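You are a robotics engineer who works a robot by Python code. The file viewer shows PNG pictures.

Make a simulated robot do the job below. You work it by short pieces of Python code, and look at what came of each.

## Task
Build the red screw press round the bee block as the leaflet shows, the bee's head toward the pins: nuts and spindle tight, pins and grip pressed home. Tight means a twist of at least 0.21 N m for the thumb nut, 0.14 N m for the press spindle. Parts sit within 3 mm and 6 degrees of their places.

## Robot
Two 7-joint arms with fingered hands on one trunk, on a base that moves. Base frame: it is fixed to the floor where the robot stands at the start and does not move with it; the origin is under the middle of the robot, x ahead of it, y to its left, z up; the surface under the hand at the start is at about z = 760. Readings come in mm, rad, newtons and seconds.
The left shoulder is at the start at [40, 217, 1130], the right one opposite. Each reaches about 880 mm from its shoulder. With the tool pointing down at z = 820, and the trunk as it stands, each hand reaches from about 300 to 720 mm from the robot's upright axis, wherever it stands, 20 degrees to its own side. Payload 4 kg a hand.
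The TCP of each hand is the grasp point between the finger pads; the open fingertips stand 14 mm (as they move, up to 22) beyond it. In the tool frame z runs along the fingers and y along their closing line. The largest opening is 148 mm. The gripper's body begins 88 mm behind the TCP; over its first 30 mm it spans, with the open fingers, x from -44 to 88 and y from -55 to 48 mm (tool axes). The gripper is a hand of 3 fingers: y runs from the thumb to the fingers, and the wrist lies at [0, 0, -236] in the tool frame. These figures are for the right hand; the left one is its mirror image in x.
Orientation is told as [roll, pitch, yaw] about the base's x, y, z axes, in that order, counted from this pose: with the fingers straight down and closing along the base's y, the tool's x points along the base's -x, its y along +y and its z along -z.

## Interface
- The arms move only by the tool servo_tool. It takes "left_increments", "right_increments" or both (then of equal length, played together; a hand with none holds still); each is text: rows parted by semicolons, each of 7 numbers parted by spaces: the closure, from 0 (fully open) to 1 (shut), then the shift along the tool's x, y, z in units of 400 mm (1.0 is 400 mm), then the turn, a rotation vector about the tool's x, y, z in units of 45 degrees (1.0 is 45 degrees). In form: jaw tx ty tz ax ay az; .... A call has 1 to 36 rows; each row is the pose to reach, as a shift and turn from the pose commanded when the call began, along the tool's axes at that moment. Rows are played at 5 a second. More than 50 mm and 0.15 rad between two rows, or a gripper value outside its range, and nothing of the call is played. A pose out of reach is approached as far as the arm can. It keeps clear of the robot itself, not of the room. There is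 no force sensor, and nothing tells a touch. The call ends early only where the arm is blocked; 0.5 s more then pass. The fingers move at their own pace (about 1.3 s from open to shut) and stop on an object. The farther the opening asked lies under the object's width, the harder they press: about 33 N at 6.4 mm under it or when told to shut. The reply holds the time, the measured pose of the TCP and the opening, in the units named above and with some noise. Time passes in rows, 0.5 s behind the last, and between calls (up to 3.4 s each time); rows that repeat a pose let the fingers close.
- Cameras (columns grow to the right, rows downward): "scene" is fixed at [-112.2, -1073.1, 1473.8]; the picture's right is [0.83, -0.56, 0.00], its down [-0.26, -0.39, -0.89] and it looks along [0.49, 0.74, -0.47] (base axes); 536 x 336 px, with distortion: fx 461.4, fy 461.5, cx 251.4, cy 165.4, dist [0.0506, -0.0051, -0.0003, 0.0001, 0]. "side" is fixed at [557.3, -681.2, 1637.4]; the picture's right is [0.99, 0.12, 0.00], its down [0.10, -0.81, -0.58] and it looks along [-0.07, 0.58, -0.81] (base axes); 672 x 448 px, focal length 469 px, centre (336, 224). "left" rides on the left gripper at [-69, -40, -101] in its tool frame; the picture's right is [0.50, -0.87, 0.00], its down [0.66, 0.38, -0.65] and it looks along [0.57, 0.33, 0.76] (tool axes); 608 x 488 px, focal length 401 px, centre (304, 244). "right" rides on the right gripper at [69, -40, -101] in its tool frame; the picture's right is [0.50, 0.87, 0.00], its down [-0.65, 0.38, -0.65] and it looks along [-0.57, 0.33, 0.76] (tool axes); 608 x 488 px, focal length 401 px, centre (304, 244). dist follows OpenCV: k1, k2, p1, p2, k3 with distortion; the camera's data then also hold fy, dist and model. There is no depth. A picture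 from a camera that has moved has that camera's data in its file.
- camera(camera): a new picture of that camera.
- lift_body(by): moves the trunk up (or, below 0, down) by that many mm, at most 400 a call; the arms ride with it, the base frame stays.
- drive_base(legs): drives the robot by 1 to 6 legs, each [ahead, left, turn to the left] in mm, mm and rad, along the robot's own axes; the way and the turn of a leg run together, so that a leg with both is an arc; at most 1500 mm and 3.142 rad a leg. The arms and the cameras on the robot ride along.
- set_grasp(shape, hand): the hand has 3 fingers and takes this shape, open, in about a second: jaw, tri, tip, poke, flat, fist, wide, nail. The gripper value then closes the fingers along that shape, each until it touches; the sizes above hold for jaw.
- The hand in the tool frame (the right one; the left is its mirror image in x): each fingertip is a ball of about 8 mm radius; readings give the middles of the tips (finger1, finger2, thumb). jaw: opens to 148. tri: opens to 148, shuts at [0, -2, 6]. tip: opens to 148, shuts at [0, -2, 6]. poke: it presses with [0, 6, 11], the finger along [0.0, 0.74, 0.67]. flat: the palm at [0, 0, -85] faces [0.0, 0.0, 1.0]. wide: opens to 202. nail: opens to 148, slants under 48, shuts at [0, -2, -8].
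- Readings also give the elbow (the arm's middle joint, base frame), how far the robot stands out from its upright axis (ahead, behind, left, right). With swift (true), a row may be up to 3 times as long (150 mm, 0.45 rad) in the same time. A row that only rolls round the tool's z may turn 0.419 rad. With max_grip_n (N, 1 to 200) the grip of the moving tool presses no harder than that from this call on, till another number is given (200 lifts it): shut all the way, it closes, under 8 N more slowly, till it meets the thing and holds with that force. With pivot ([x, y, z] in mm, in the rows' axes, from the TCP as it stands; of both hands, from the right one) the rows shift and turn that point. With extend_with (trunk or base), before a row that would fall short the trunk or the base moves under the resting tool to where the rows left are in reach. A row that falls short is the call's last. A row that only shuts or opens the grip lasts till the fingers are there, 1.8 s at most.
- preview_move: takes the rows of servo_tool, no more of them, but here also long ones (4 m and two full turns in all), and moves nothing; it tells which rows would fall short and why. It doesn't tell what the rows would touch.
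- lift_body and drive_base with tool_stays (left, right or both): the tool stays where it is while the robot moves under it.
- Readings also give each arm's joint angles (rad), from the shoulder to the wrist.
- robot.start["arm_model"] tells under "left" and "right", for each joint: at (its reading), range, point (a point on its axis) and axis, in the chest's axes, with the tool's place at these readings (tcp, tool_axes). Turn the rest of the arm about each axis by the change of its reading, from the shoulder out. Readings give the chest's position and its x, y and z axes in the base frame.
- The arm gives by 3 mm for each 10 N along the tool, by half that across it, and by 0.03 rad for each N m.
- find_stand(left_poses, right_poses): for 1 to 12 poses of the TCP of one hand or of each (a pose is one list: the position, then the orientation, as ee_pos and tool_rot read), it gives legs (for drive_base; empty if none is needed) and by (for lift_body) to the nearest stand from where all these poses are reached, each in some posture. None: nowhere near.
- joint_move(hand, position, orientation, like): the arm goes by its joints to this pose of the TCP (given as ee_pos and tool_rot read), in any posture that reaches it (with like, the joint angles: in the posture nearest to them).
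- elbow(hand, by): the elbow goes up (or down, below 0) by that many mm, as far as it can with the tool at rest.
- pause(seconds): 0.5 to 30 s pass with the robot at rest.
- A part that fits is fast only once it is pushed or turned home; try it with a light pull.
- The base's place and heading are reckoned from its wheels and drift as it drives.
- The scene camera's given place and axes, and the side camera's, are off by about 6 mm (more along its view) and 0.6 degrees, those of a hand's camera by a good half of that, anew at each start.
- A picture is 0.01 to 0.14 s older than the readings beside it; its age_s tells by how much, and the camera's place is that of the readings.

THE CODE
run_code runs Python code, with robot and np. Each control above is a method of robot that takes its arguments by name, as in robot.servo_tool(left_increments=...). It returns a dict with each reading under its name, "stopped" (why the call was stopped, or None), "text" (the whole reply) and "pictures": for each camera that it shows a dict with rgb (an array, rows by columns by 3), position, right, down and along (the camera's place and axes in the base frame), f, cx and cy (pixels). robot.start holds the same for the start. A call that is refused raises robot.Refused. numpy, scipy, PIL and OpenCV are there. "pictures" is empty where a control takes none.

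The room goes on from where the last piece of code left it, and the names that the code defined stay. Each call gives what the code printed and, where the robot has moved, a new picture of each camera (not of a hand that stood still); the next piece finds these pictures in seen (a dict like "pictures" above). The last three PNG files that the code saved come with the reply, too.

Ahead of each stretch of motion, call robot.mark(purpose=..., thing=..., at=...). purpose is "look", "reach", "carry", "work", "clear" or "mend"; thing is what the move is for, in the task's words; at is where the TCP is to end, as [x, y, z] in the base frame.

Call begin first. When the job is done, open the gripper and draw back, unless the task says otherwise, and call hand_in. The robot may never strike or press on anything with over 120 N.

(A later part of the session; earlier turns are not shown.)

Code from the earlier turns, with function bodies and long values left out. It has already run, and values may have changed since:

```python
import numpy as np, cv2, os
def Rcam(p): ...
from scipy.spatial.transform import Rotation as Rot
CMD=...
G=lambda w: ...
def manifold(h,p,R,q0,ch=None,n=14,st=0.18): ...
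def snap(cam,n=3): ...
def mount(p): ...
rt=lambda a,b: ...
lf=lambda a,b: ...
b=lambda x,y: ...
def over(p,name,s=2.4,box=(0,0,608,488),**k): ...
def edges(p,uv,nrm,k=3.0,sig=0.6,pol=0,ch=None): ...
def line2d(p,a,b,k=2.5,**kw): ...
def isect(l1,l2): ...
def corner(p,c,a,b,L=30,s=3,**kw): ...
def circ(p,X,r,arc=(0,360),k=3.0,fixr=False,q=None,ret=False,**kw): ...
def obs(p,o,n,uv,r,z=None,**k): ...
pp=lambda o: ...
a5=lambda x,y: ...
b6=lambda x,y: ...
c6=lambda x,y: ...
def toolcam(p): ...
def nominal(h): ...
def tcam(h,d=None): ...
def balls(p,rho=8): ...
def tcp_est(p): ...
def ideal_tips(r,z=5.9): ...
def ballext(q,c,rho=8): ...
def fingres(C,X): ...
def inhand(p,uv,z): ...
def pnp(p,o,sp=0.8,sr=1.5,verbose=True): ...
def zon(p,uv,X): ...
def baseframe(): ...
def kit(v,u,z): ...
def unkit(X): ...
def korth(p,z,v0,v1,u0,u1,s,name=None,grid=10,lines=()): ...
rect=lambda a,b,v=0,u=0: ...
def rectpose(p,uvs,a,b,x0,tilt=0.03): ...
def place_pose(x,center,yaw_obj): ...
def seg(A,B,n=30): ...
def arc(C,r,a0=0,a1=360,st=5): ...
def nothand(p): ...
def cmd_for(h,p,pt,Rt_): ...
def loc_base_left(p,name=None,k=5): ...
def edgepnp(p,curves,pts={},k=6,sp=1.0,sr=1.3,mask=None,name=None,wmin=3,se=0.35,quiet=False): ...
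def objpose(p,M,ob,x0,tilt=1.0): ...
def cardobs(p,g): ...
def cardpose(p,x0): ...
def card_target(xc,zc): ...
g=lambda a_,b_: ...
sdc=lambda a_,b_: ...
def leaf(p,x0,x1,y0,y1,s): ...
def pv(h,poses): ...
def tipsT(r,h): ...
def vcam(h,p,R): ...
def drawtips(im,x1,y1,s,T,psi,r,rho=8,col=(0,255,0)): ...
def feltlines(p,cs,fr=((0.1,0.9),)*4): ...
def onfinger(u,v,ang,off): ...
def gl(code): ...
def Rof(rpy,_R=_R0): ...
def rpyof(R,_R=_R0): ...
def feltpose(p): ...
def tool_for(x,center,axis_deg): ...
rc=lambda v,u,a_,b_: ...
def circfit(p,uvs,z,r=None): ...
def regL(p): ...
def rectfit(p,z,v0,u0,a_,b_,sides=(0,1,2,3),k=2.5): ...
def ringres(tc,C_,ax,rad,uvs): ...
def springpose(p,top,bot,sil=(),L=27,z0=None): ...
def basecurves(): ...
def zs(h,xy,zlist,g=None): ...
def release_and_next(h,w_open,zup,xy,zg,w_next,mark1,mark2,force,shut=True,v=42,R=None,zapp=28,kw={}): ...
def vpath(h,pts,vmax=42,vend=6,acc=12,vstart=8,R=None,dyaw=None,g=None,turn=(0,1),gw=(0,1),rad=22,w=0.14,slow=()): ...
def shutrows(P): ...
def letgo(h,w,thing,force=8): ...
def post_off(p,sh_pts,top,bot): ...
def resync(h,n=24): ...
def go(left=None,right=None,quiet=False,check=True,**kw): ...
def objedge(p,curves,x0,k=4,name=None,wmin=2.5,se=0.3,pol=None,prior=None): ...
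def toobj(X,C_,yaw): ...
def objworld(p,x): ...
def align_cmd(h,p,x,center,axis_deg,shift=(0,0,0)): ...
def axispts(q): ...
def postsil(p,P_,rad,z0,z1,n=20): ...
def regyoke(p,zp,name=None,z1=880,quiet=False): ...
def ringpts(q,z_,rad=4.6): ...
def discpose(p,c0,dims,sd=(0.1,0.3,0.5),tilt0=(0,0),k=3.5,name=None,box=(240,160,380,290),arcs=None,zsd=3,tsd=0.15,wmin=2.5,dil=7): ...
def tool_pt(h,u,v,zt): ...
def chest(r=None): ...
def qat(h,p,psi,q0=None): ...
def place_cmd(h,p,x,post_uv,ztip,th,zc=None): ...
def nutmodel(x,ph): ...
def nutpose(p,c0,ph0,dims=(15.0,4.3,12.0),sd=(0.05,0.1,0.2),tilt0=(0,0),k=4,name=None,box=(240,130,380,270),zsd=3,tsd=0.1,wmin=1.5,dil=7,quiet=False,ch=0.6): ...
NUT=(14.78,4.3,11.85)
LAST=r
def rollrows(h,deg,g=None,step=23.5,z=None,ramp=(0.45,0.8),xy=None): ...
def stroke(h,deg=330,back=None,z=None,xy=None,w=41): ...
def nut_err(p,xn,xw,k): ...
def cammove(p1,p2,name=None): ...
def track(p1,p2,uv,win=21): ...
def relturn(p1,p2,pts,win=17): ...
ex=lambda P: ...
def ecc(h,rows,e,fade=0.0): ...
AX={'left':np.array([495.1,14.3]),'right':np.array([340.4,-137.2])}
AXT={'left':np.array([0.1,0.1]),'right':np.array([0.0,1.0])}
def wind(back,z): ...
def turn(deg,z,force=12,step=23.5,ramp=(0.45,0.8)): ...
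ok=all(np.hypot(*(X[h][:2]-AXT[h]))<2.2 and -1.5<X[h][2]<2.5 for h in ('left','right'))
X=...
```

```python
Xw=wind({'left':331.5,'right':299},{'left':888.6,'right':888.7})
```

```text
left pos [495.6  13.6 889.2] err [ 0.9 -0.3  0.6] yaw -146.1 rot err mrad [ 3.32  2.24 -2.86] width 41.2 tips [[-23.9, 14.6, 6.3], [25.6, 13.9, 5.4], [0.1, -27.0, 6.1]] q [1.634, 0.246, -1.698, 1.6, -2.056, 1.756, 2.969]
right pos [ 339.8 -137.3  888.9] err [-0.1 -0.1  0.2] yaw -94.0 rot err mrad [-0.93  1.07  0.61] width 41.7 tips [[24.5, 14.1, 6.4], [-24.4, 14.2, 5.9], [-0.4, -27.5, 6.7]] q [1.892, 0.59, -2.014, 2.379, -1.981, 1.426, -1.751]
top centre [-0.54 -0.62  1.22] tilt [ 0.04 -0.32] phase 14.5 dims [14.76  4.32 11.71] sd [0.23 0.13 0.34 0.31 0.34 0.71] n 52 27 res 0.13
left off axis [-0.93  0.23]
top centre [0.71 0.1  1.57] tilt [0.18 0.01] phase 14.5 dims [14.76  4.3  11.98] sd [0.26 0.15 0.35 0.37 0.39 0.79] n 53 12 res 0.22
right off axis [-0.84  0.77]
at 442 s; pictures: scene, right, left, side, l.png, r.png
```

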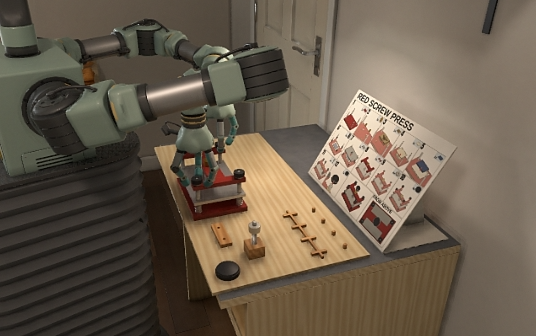

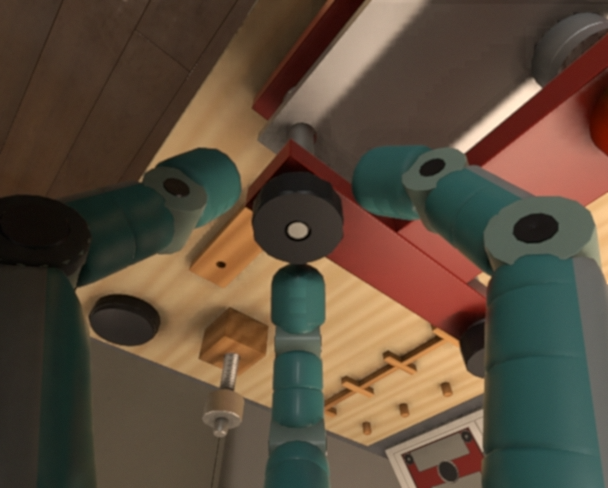

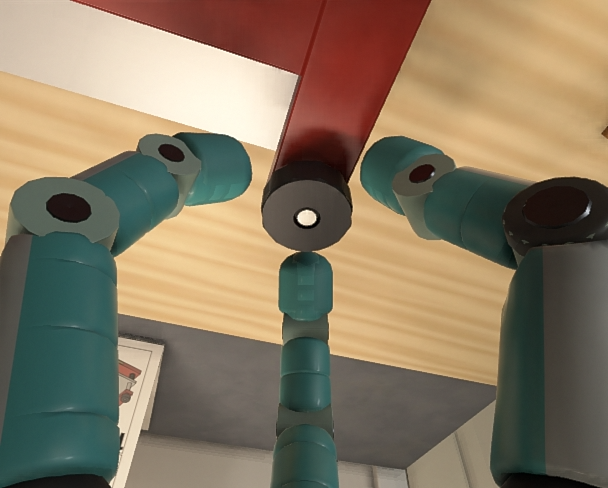

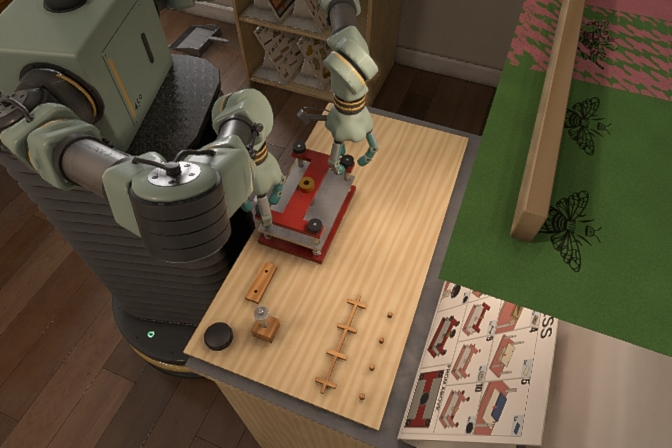

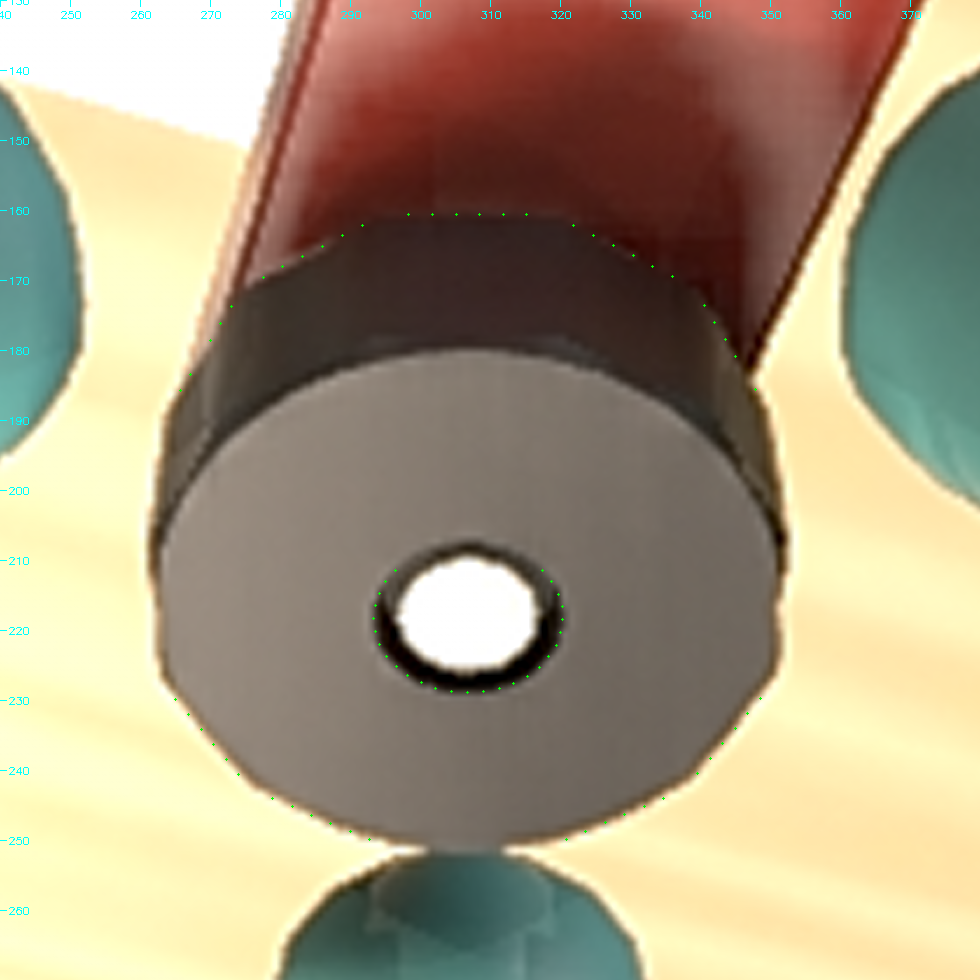

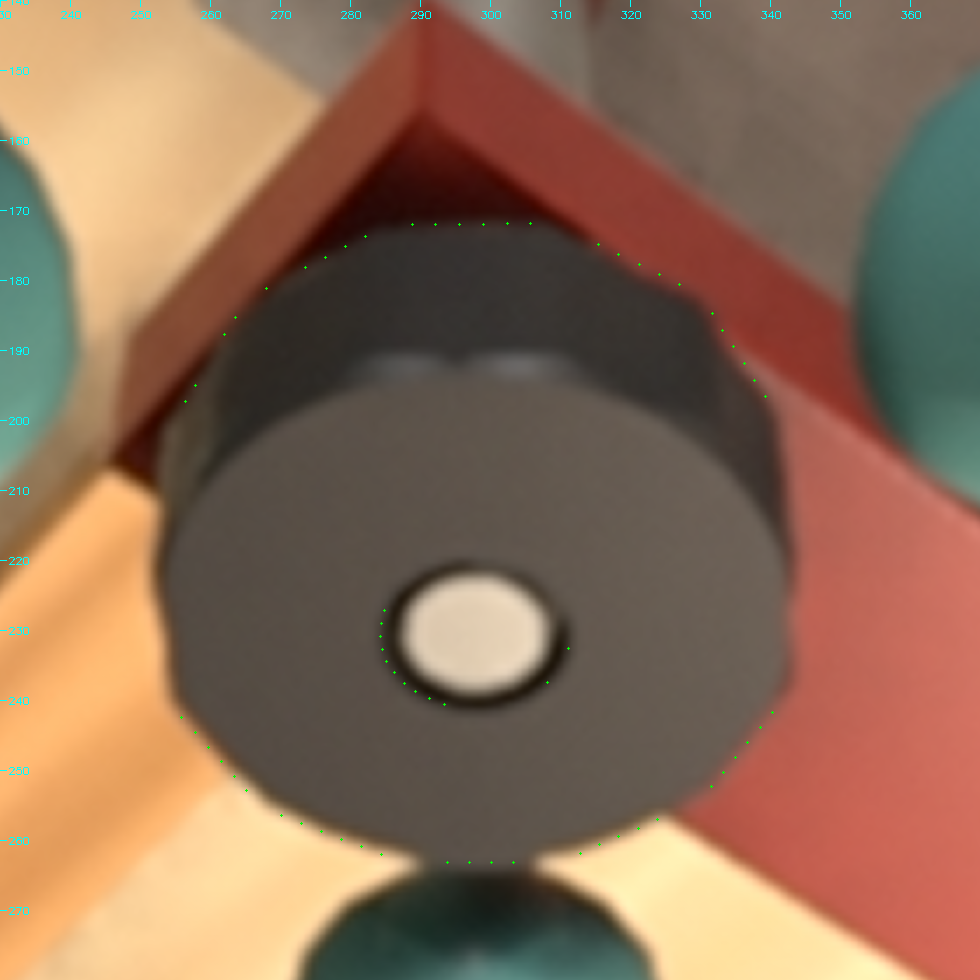

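```python
Xt=turn({'left':200,'right':200},{'left':888.3,'right':888.3},force=24)
print(LAST['left_tool_rot'],LAST['right_tool_rot'])
```

```text
left pos [495.4  13.6 887.5] err [ 0.7 -0.3 -0.8] yaw 14.3 rot err mrad [4.84 5.35 3.61] width 26.1 tips [[-16.0, 12.1, 4.9], [16.4, 7.7, 5.3], [-0.5, -19.0, 5.0]] q [1.806, 0.201, -1.958, 1.604, -1.761, 1.466, -0.428]
right pos [ 339.6 -137.1  886.5] err [-0.3  0.1 -1.8] yaw 66.1 rot err mrad [-0.3  -3.15  1.08] width 26.5 tips [[18.1, 6.9, 4.9], [-14.0, 12.3, 5.5], [-0.4, -19.8, 4.0]] q [1.487, 0.653, -1.52, 2.386, -2.279, 1.983, 1.494]
top centre [-0.49  0.03  0.51] tilt [-0.33 -0.13] phase 4.8 dims [14.78  4.3  11.95] sd [0.25 0.14 0.37 0.41 0.45 1.04] n 28 16 res 0.23
top centre [1.31 0.16 0.5 ] tilt [ 0.65 -0.75] phase 8.3 dims [14.82  4.27 11.84] sd [0.32 0.17 0.44 0.53 0.46 1.42] n 19 14 res 0.47
[0.006, 0.004, 0.249] [-0.003, -0.001, 1.153]
at 448 s; pictures: scene, right, left, side, l.png, r.png
```

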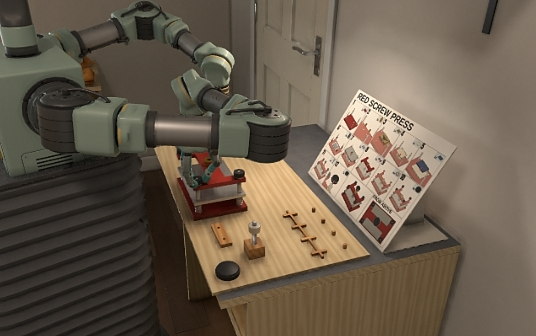

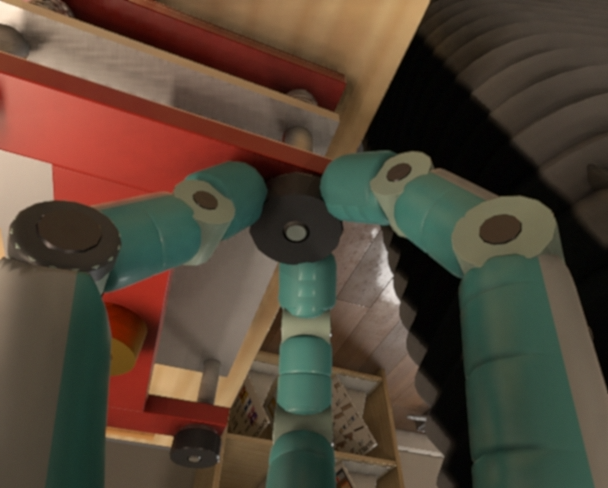

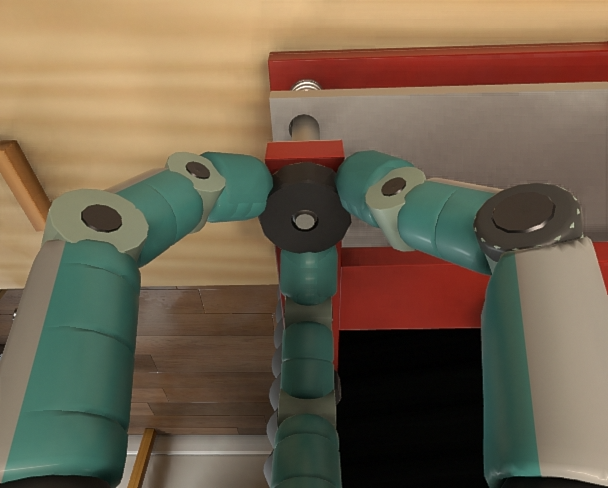

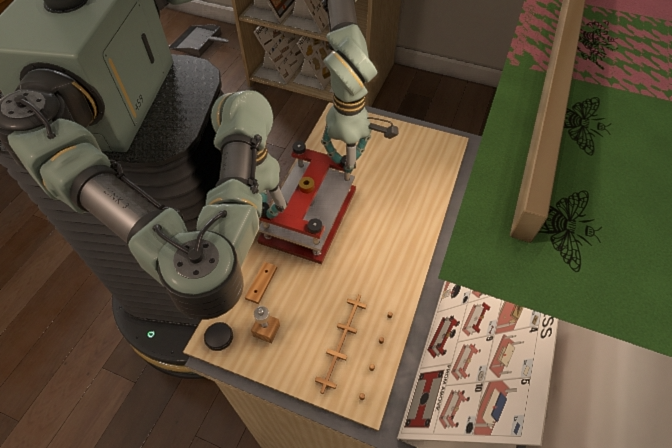

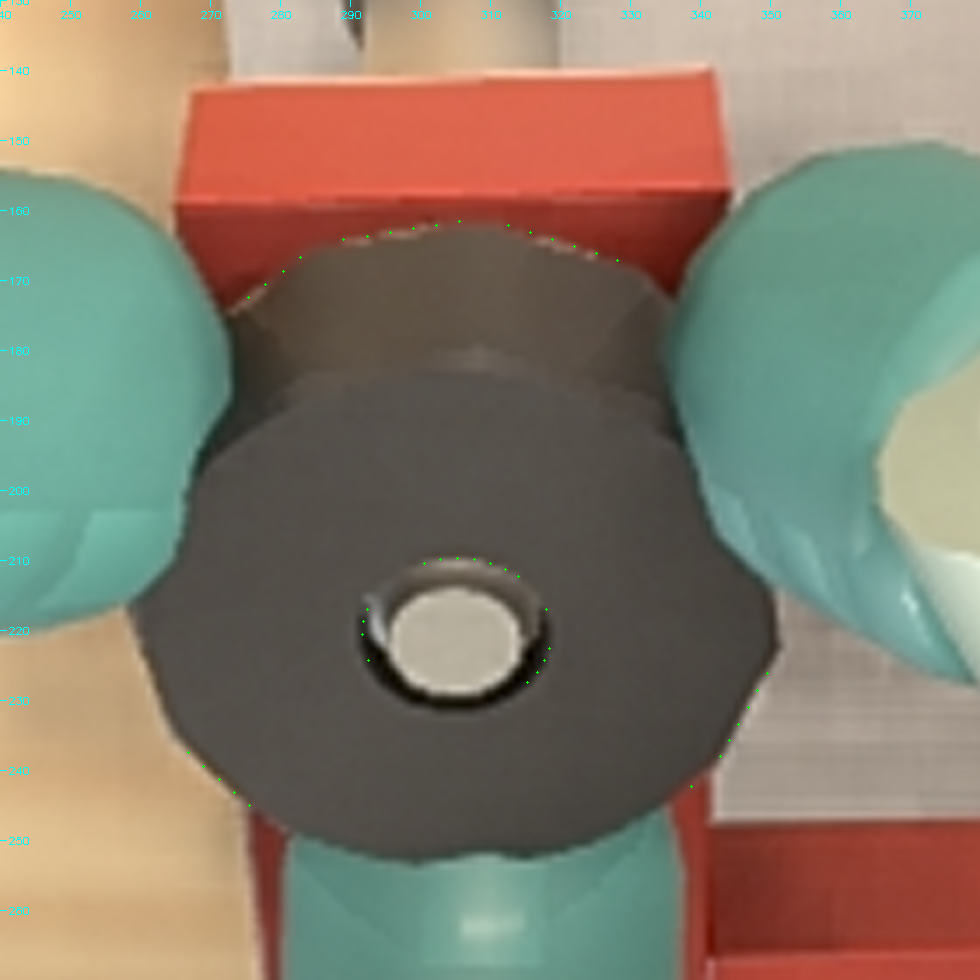

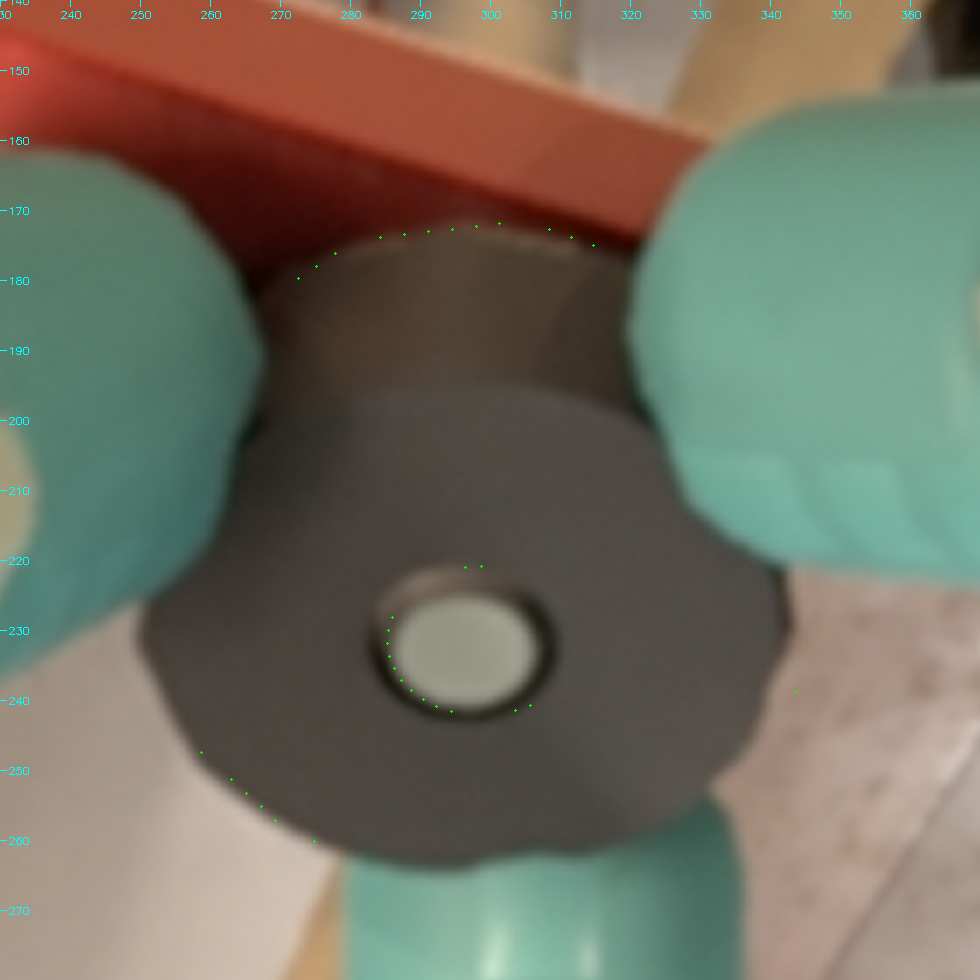

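```python
def step(deg,ph):
    r=go(**{h:rollrows(h,-deg[h],step=9,ramp=()) for h in deg}); X={}
    for h in deg:
        p=snap(h,6); X[h]=nutpose(p,[*AXT[h],0.8],ph[h],dims=NUT,sd=(0.05,0.03,0.2),tsd=0.01,zsd=0.8,name='%s.png'%h[0],box=(240,130,380,270) if h=='left' else (230,140,370,280)); X[h+'_pic']=p
    return X
Xs=step({'left':18,'right':18},{'left':-3,'right':-3})
```

```text
left pos [495.1  14.  887.8] err [ 0.4  0.1 -0.5] yaw -3.3 rot err mrad [ 4.31  4.74 11.77] width 26.1 tips [[-16.0, 12.1, 4.9], [15.7, 8.1, 4.9], [-0.5, -19.0, 5.0]] q [1.815, 0.199, -1.972, 1.607, -1.747, 1.449, -0.731]
right pos [ 339.4 -137.5  886.8] err [-0.5 -0.3 -1.5] yaw 48.5 rot err mrad [ 2.16 -0.59  9.24] width 26.5 tips [[17.4, 8.6, 4.8], [-14.8, 10.8, 5.6], [-0.4, -19.8, 4.0]] q [1.443, 0.653, -1.468, 2.384, -2.314, 2.044, 1.763]
top centre [-0.96 -0.25  0.61] tilt [-0.31 -0.23] phase 1.4 dims [14.78  4.31 11.85] sd [0.24 0.14 0.36 0.39 0.43 1.07] n 29 20 res 0.16
top centre [ 0.69 -0.59  0.18] tilt [ 0.11 -0.47] phase 29.1 dims [14.8   4.29 11.79] sd [0.28 0.15 0.39 0.52 0.42 1.1 ] n 24 16 res 0.21
at 450 s; pictures: scene, right, left, side, l.png, r.png
```

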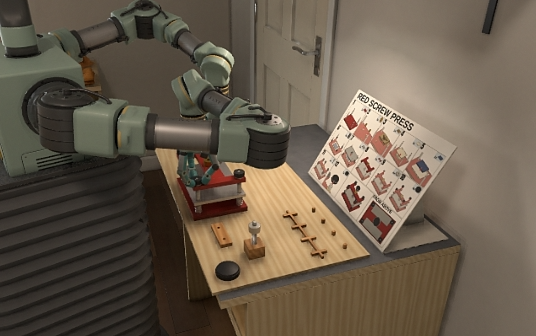

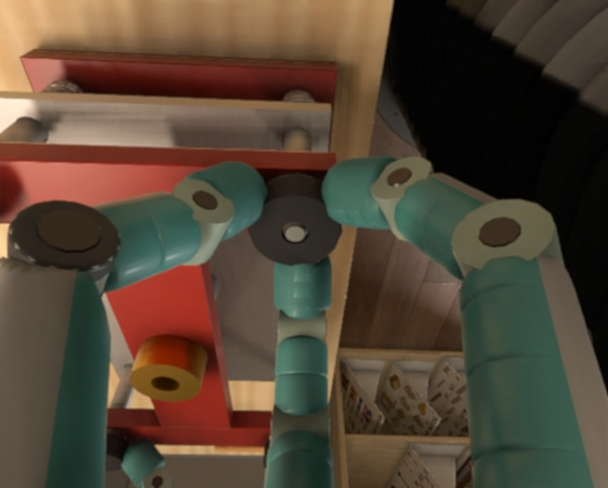

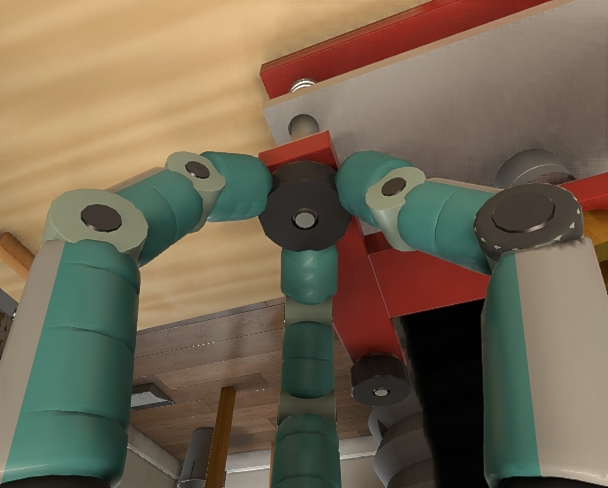

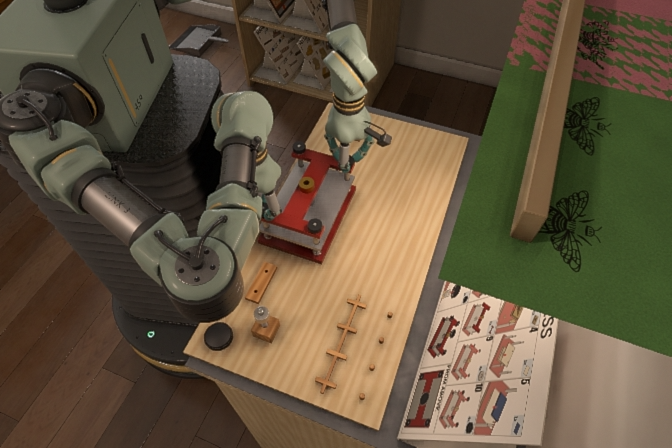

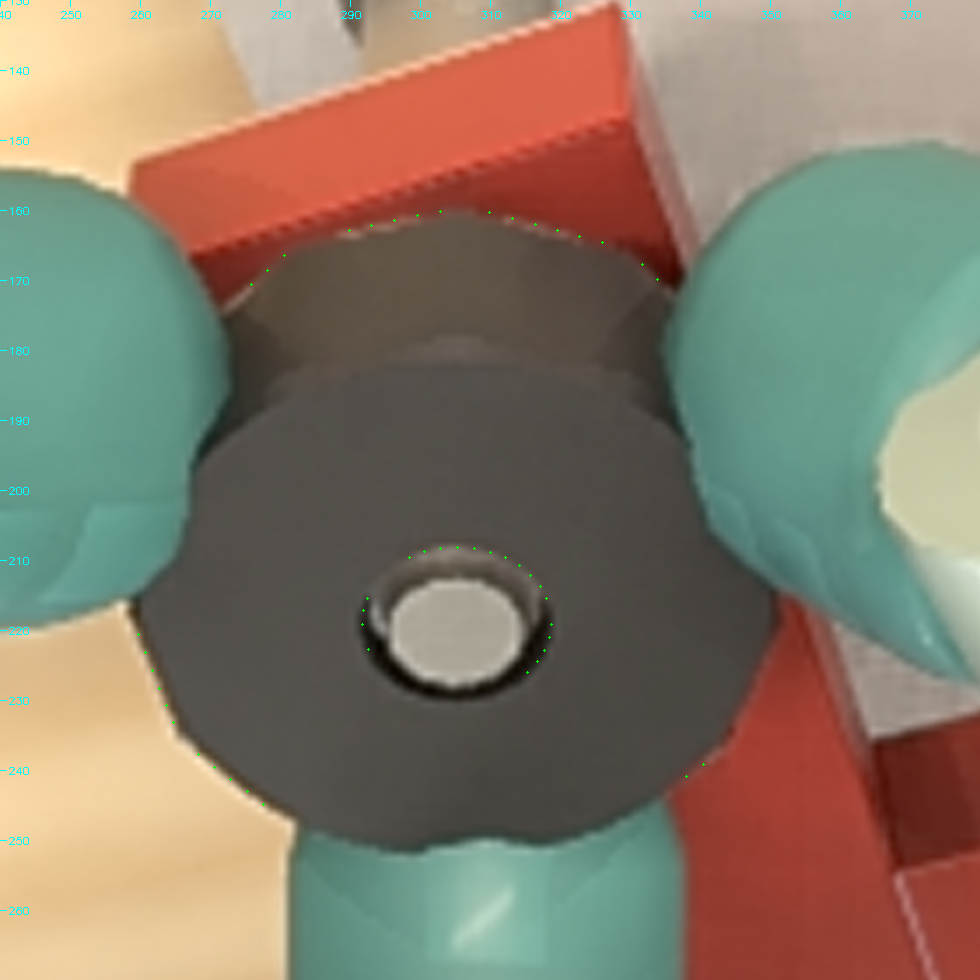

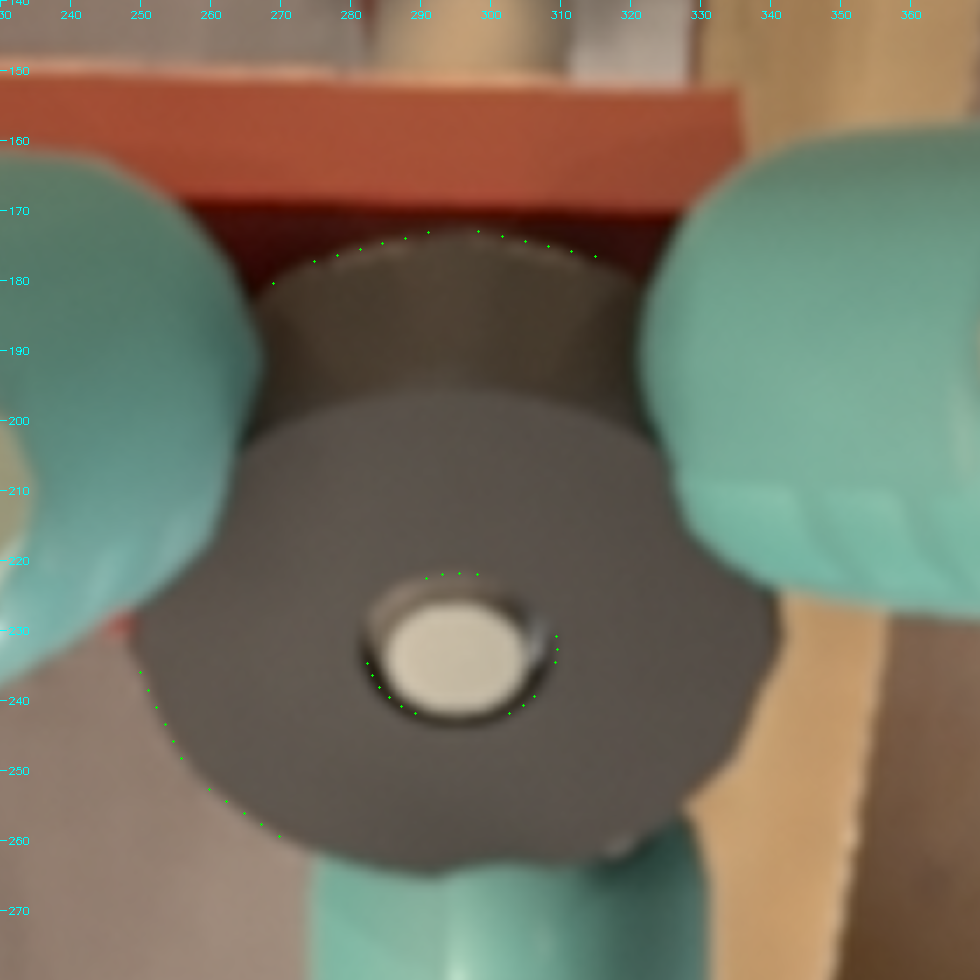

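```python
Xs2=step({'left':18,'right':18},{'left':-8,'right':-10})
```

```text
left pos [494.9  16.  888.1] err [ 0.2  2.1 -0.2] yaw -21.4 rot err mrad [3.14 5.21 9.93] width 26.0 tips [[-15.0, 12.5, 3.9], [15.7, 8.1, 4.9], [-0.5, -19.0, 5.0]] q [1.824, 0.195, -1.984, 1.606, -1.731, 1.435, -1.045]
right pos [ 339.4 -137.3  887. ] err [-0.5 -0.1 -1.3] yaw 30.9 rot err mrad [ 4.61 -1.93 15.41] width 26.5 tips [[17.4, 8.6, 4.8], [-15.1, 11.0, 5.4], [-0.4, -19.8, 4.0]] q [1.398, 0.651, -1.412, 2.382, -2.354, 2.105, 2.03]
top centre [-1.4  -0.48  0.58] tilt [ 0.08 -0.01] phase 24.9 dims [14.77  4.32 11.84] sd [0.24 0.14 0.36 0.37 0.39 1.07] n 30 24 res 0.15
top centre [ 1.15  0.13 -0.78] tilt [0.85 0.25] phase 22.1 dims [14.84  4.26 12.14] sd [0.31 0.16 0.42 0.47 0.45 1.68] n 15 16 res 0.42
at 451 s; pictures: scene, right, left, side, l.png, r.png
```

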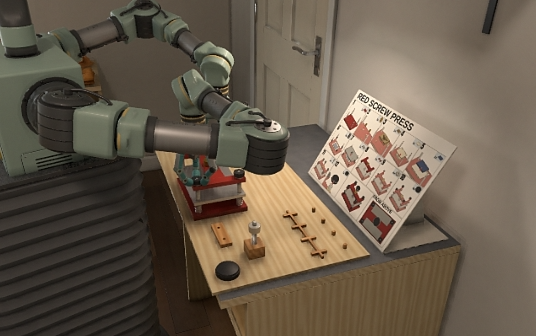

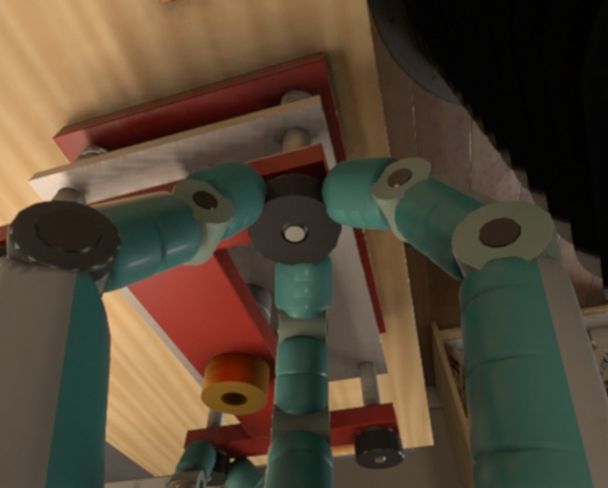

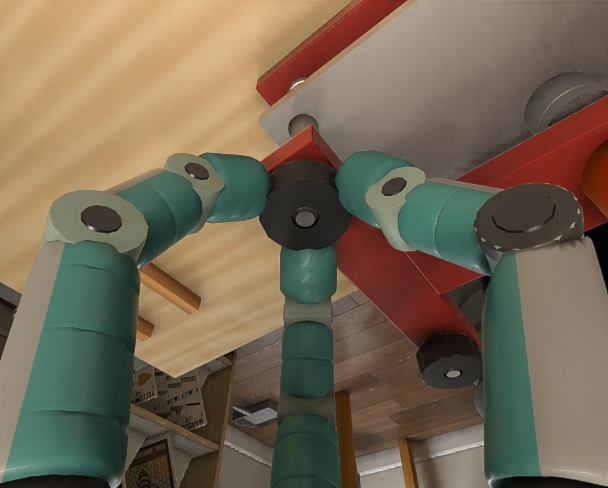

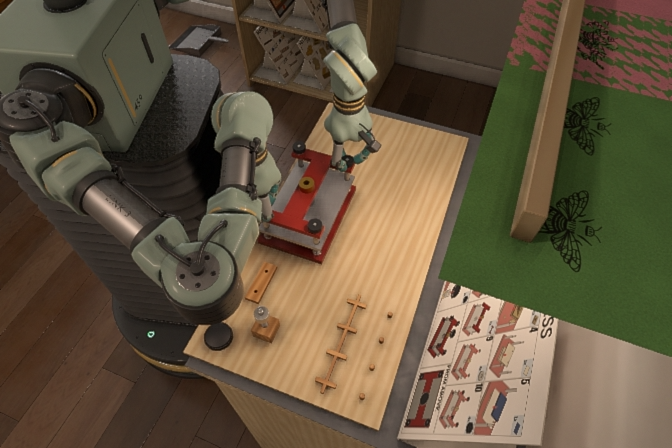

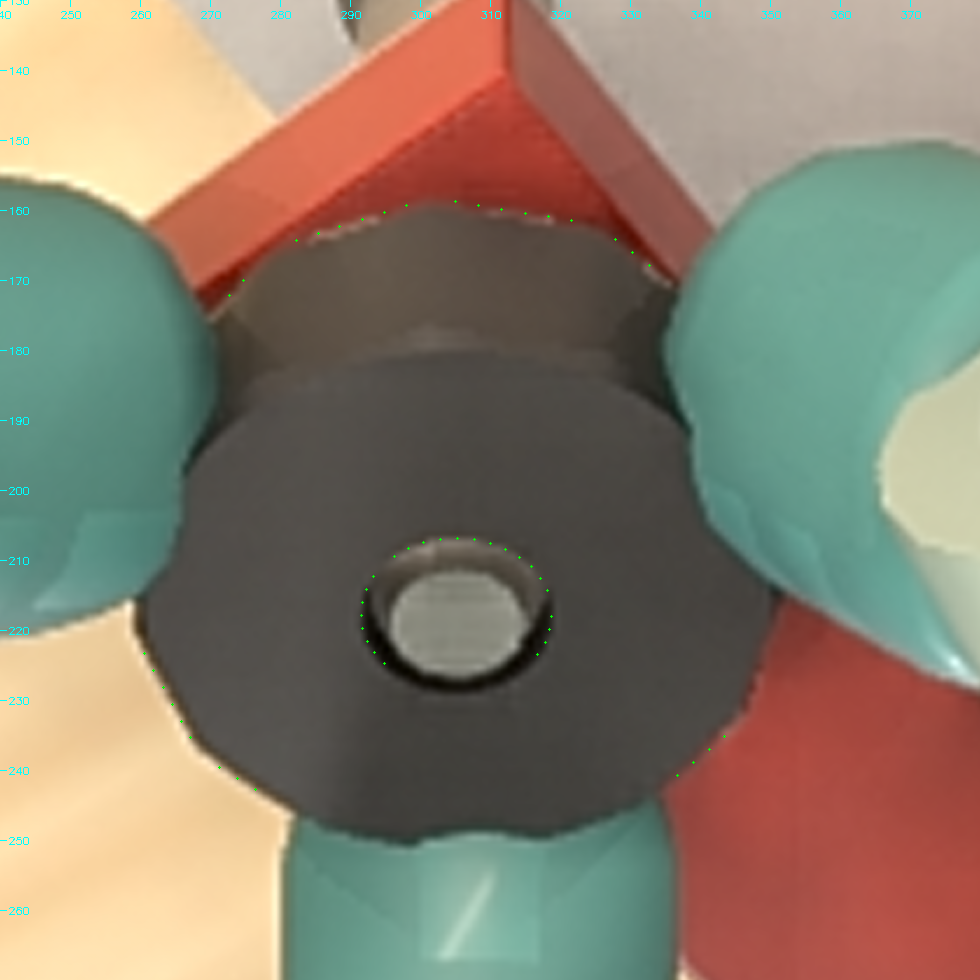

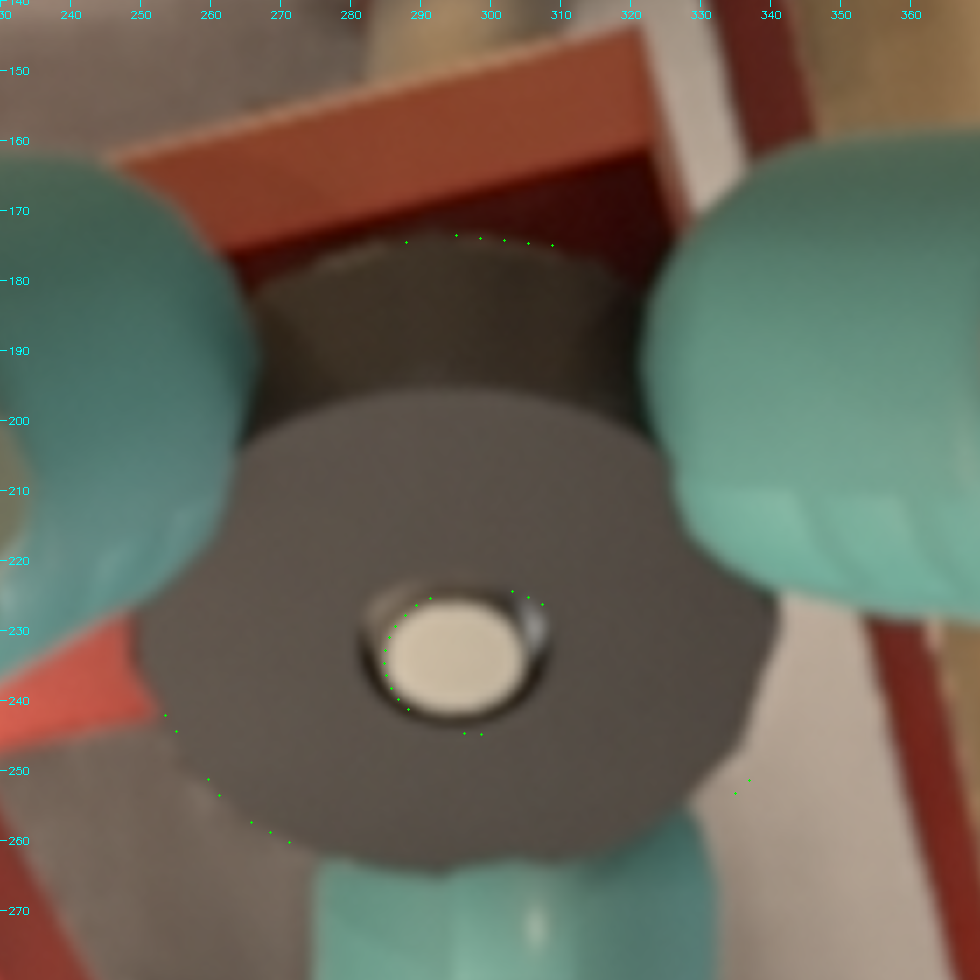

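```python
def yawerr(h,n=20):
    p=snap(h,n); T,Rt=tcp_est(dict(p)); e=Rot.from_matrix(Rt@CMD[h]['R'].T).as_rotvec()*1000
    tc=tcam(h); Rraw=Rcam(p).T@Rcam(tc); e2=Rot.from_matrix(Rraw@CMD[h]['R'].T).as_rotvec()*1000
    print(h,'rot err',e,'raw',e2,'pos',T-CMD[h]['p']); return p
PLa=yawerr('left'); PRa=yawerr('right')
for h,k in (('left','left_pic'),('right','right_pic')):
    for nm,XX in (('t',Xt),('s',Xs),('s2',Xs2)):
        p=XX[k]; T,Rt=tcp_est(p); print(h,nm,Rot.from_matrix(Rt@p['cmd']['R'].T).as_rotvec()*1000)
    p=Xw[k]; T,Rt=tcp_est(p); print(h,'wind',Rot.from_matrix(Rt@p['cmd']['R'].T).as_rotvec()*1000)
```

```text
left rot err [0.91 2.96 9.89] raw [-3.92  4.35  5.  ] pos [-1.25  0.5  -0.4 ]
right rot err [ 5.97  0.25 13.67] raw [ 7.31 -2.35 14.03] pos [ 0.34 -1.77 -0.19]
left t [4.44 4.46 1.  ]
left s [5.   3.22 8.42]
left s2 [0.91 2.96 9.89]
left wind [ 1.37  3.13 -3.28]
right t [-1.25 -4.06  2.78]
right s [ 1.6  -0.98  8.57]
right s2 [ 5.97  0.25 13.67]
right wind [-0.32  1.28  1.07]
at 451 s; pictures: none, as the robot has not moved
```

```python
robot.mark(purpose='clear',thing='thumb nuts',at=np.round(CMD['right']['p']).tolist())
r=go(**{h:[(CMD[h]['p'],CMD[h]['R'],G(44))] for h in ('left','right')},max_grip_n=12)
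PLb=yawerr('left'); PRb=yawerr('right')
for h,p,ph in (('left',PLb,-5),('right',PRb,-4)):
    nutpose(p,[*AXT[h],0.8],ph,dims=NUT,sd=(0.05,0.03,0.2),tsd=0.01,zsd=0.8,name='%s.png'%h[0],box=(240,130,380,270) if h=='left' else (230,140,370,280))
```

```text
left pos [495.2  15.1 888.7] err [0.5 1.2 0.4] yaw -22.2 rot err mrad [ 1.13  2.78 -4.06] width 44.3 tips [[-25.7, 15.1, 5.8], [26.8, 14.8, 5.3], [0.3, -29.8, 6.4]] q [1.826, 0.195, -1.984, 1.606, -1.73, 1.435, -1.059]
right pos [ 339.1 -137.6  887.8] err [-0.8 -0.4 -0.5] yaw 30.0 rot err mrad [ 6.46 -3.2  -0.59] width 45.1 tips [[24.6, 13.6, 5.1], [-26.0, 15.4, 4.9], [0.0, -29.2, 6.1]] q [1.396, 0.651, -1.41, 2.384, -2.356, 2.11, 2.042]
left rot err [ 1.63  0.77 -8.03] raw [ -3.17   2.21 -12.92] pos [ 0.6  -0.04  0.04]
right rot err [ 3.04 -1.47 -1.12] raw [ 4.36 -4.08 -0.75] pos [ 0.64 -2.05 -1.03]
top centre [-0.65 -0.09  1.37] tilt [ 0.26 -0.24] phase 24.1 dims [14.75  4.33 11.76] sd [0.22 0.13 0.34 0.27 0.29 0.72] n 57 29 res 0.16
top centre [-0.42  0.09  0.64] tilt [-0.4   0.08] phase 25.1 dims [14.78  4.3  11.9 ] sd [0.25 0.14 0.34 0.32 0.34 0.78] n 53 18 res 0.33
at 453 s; pictures: scene, right, left, side, l.png, r.png
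```

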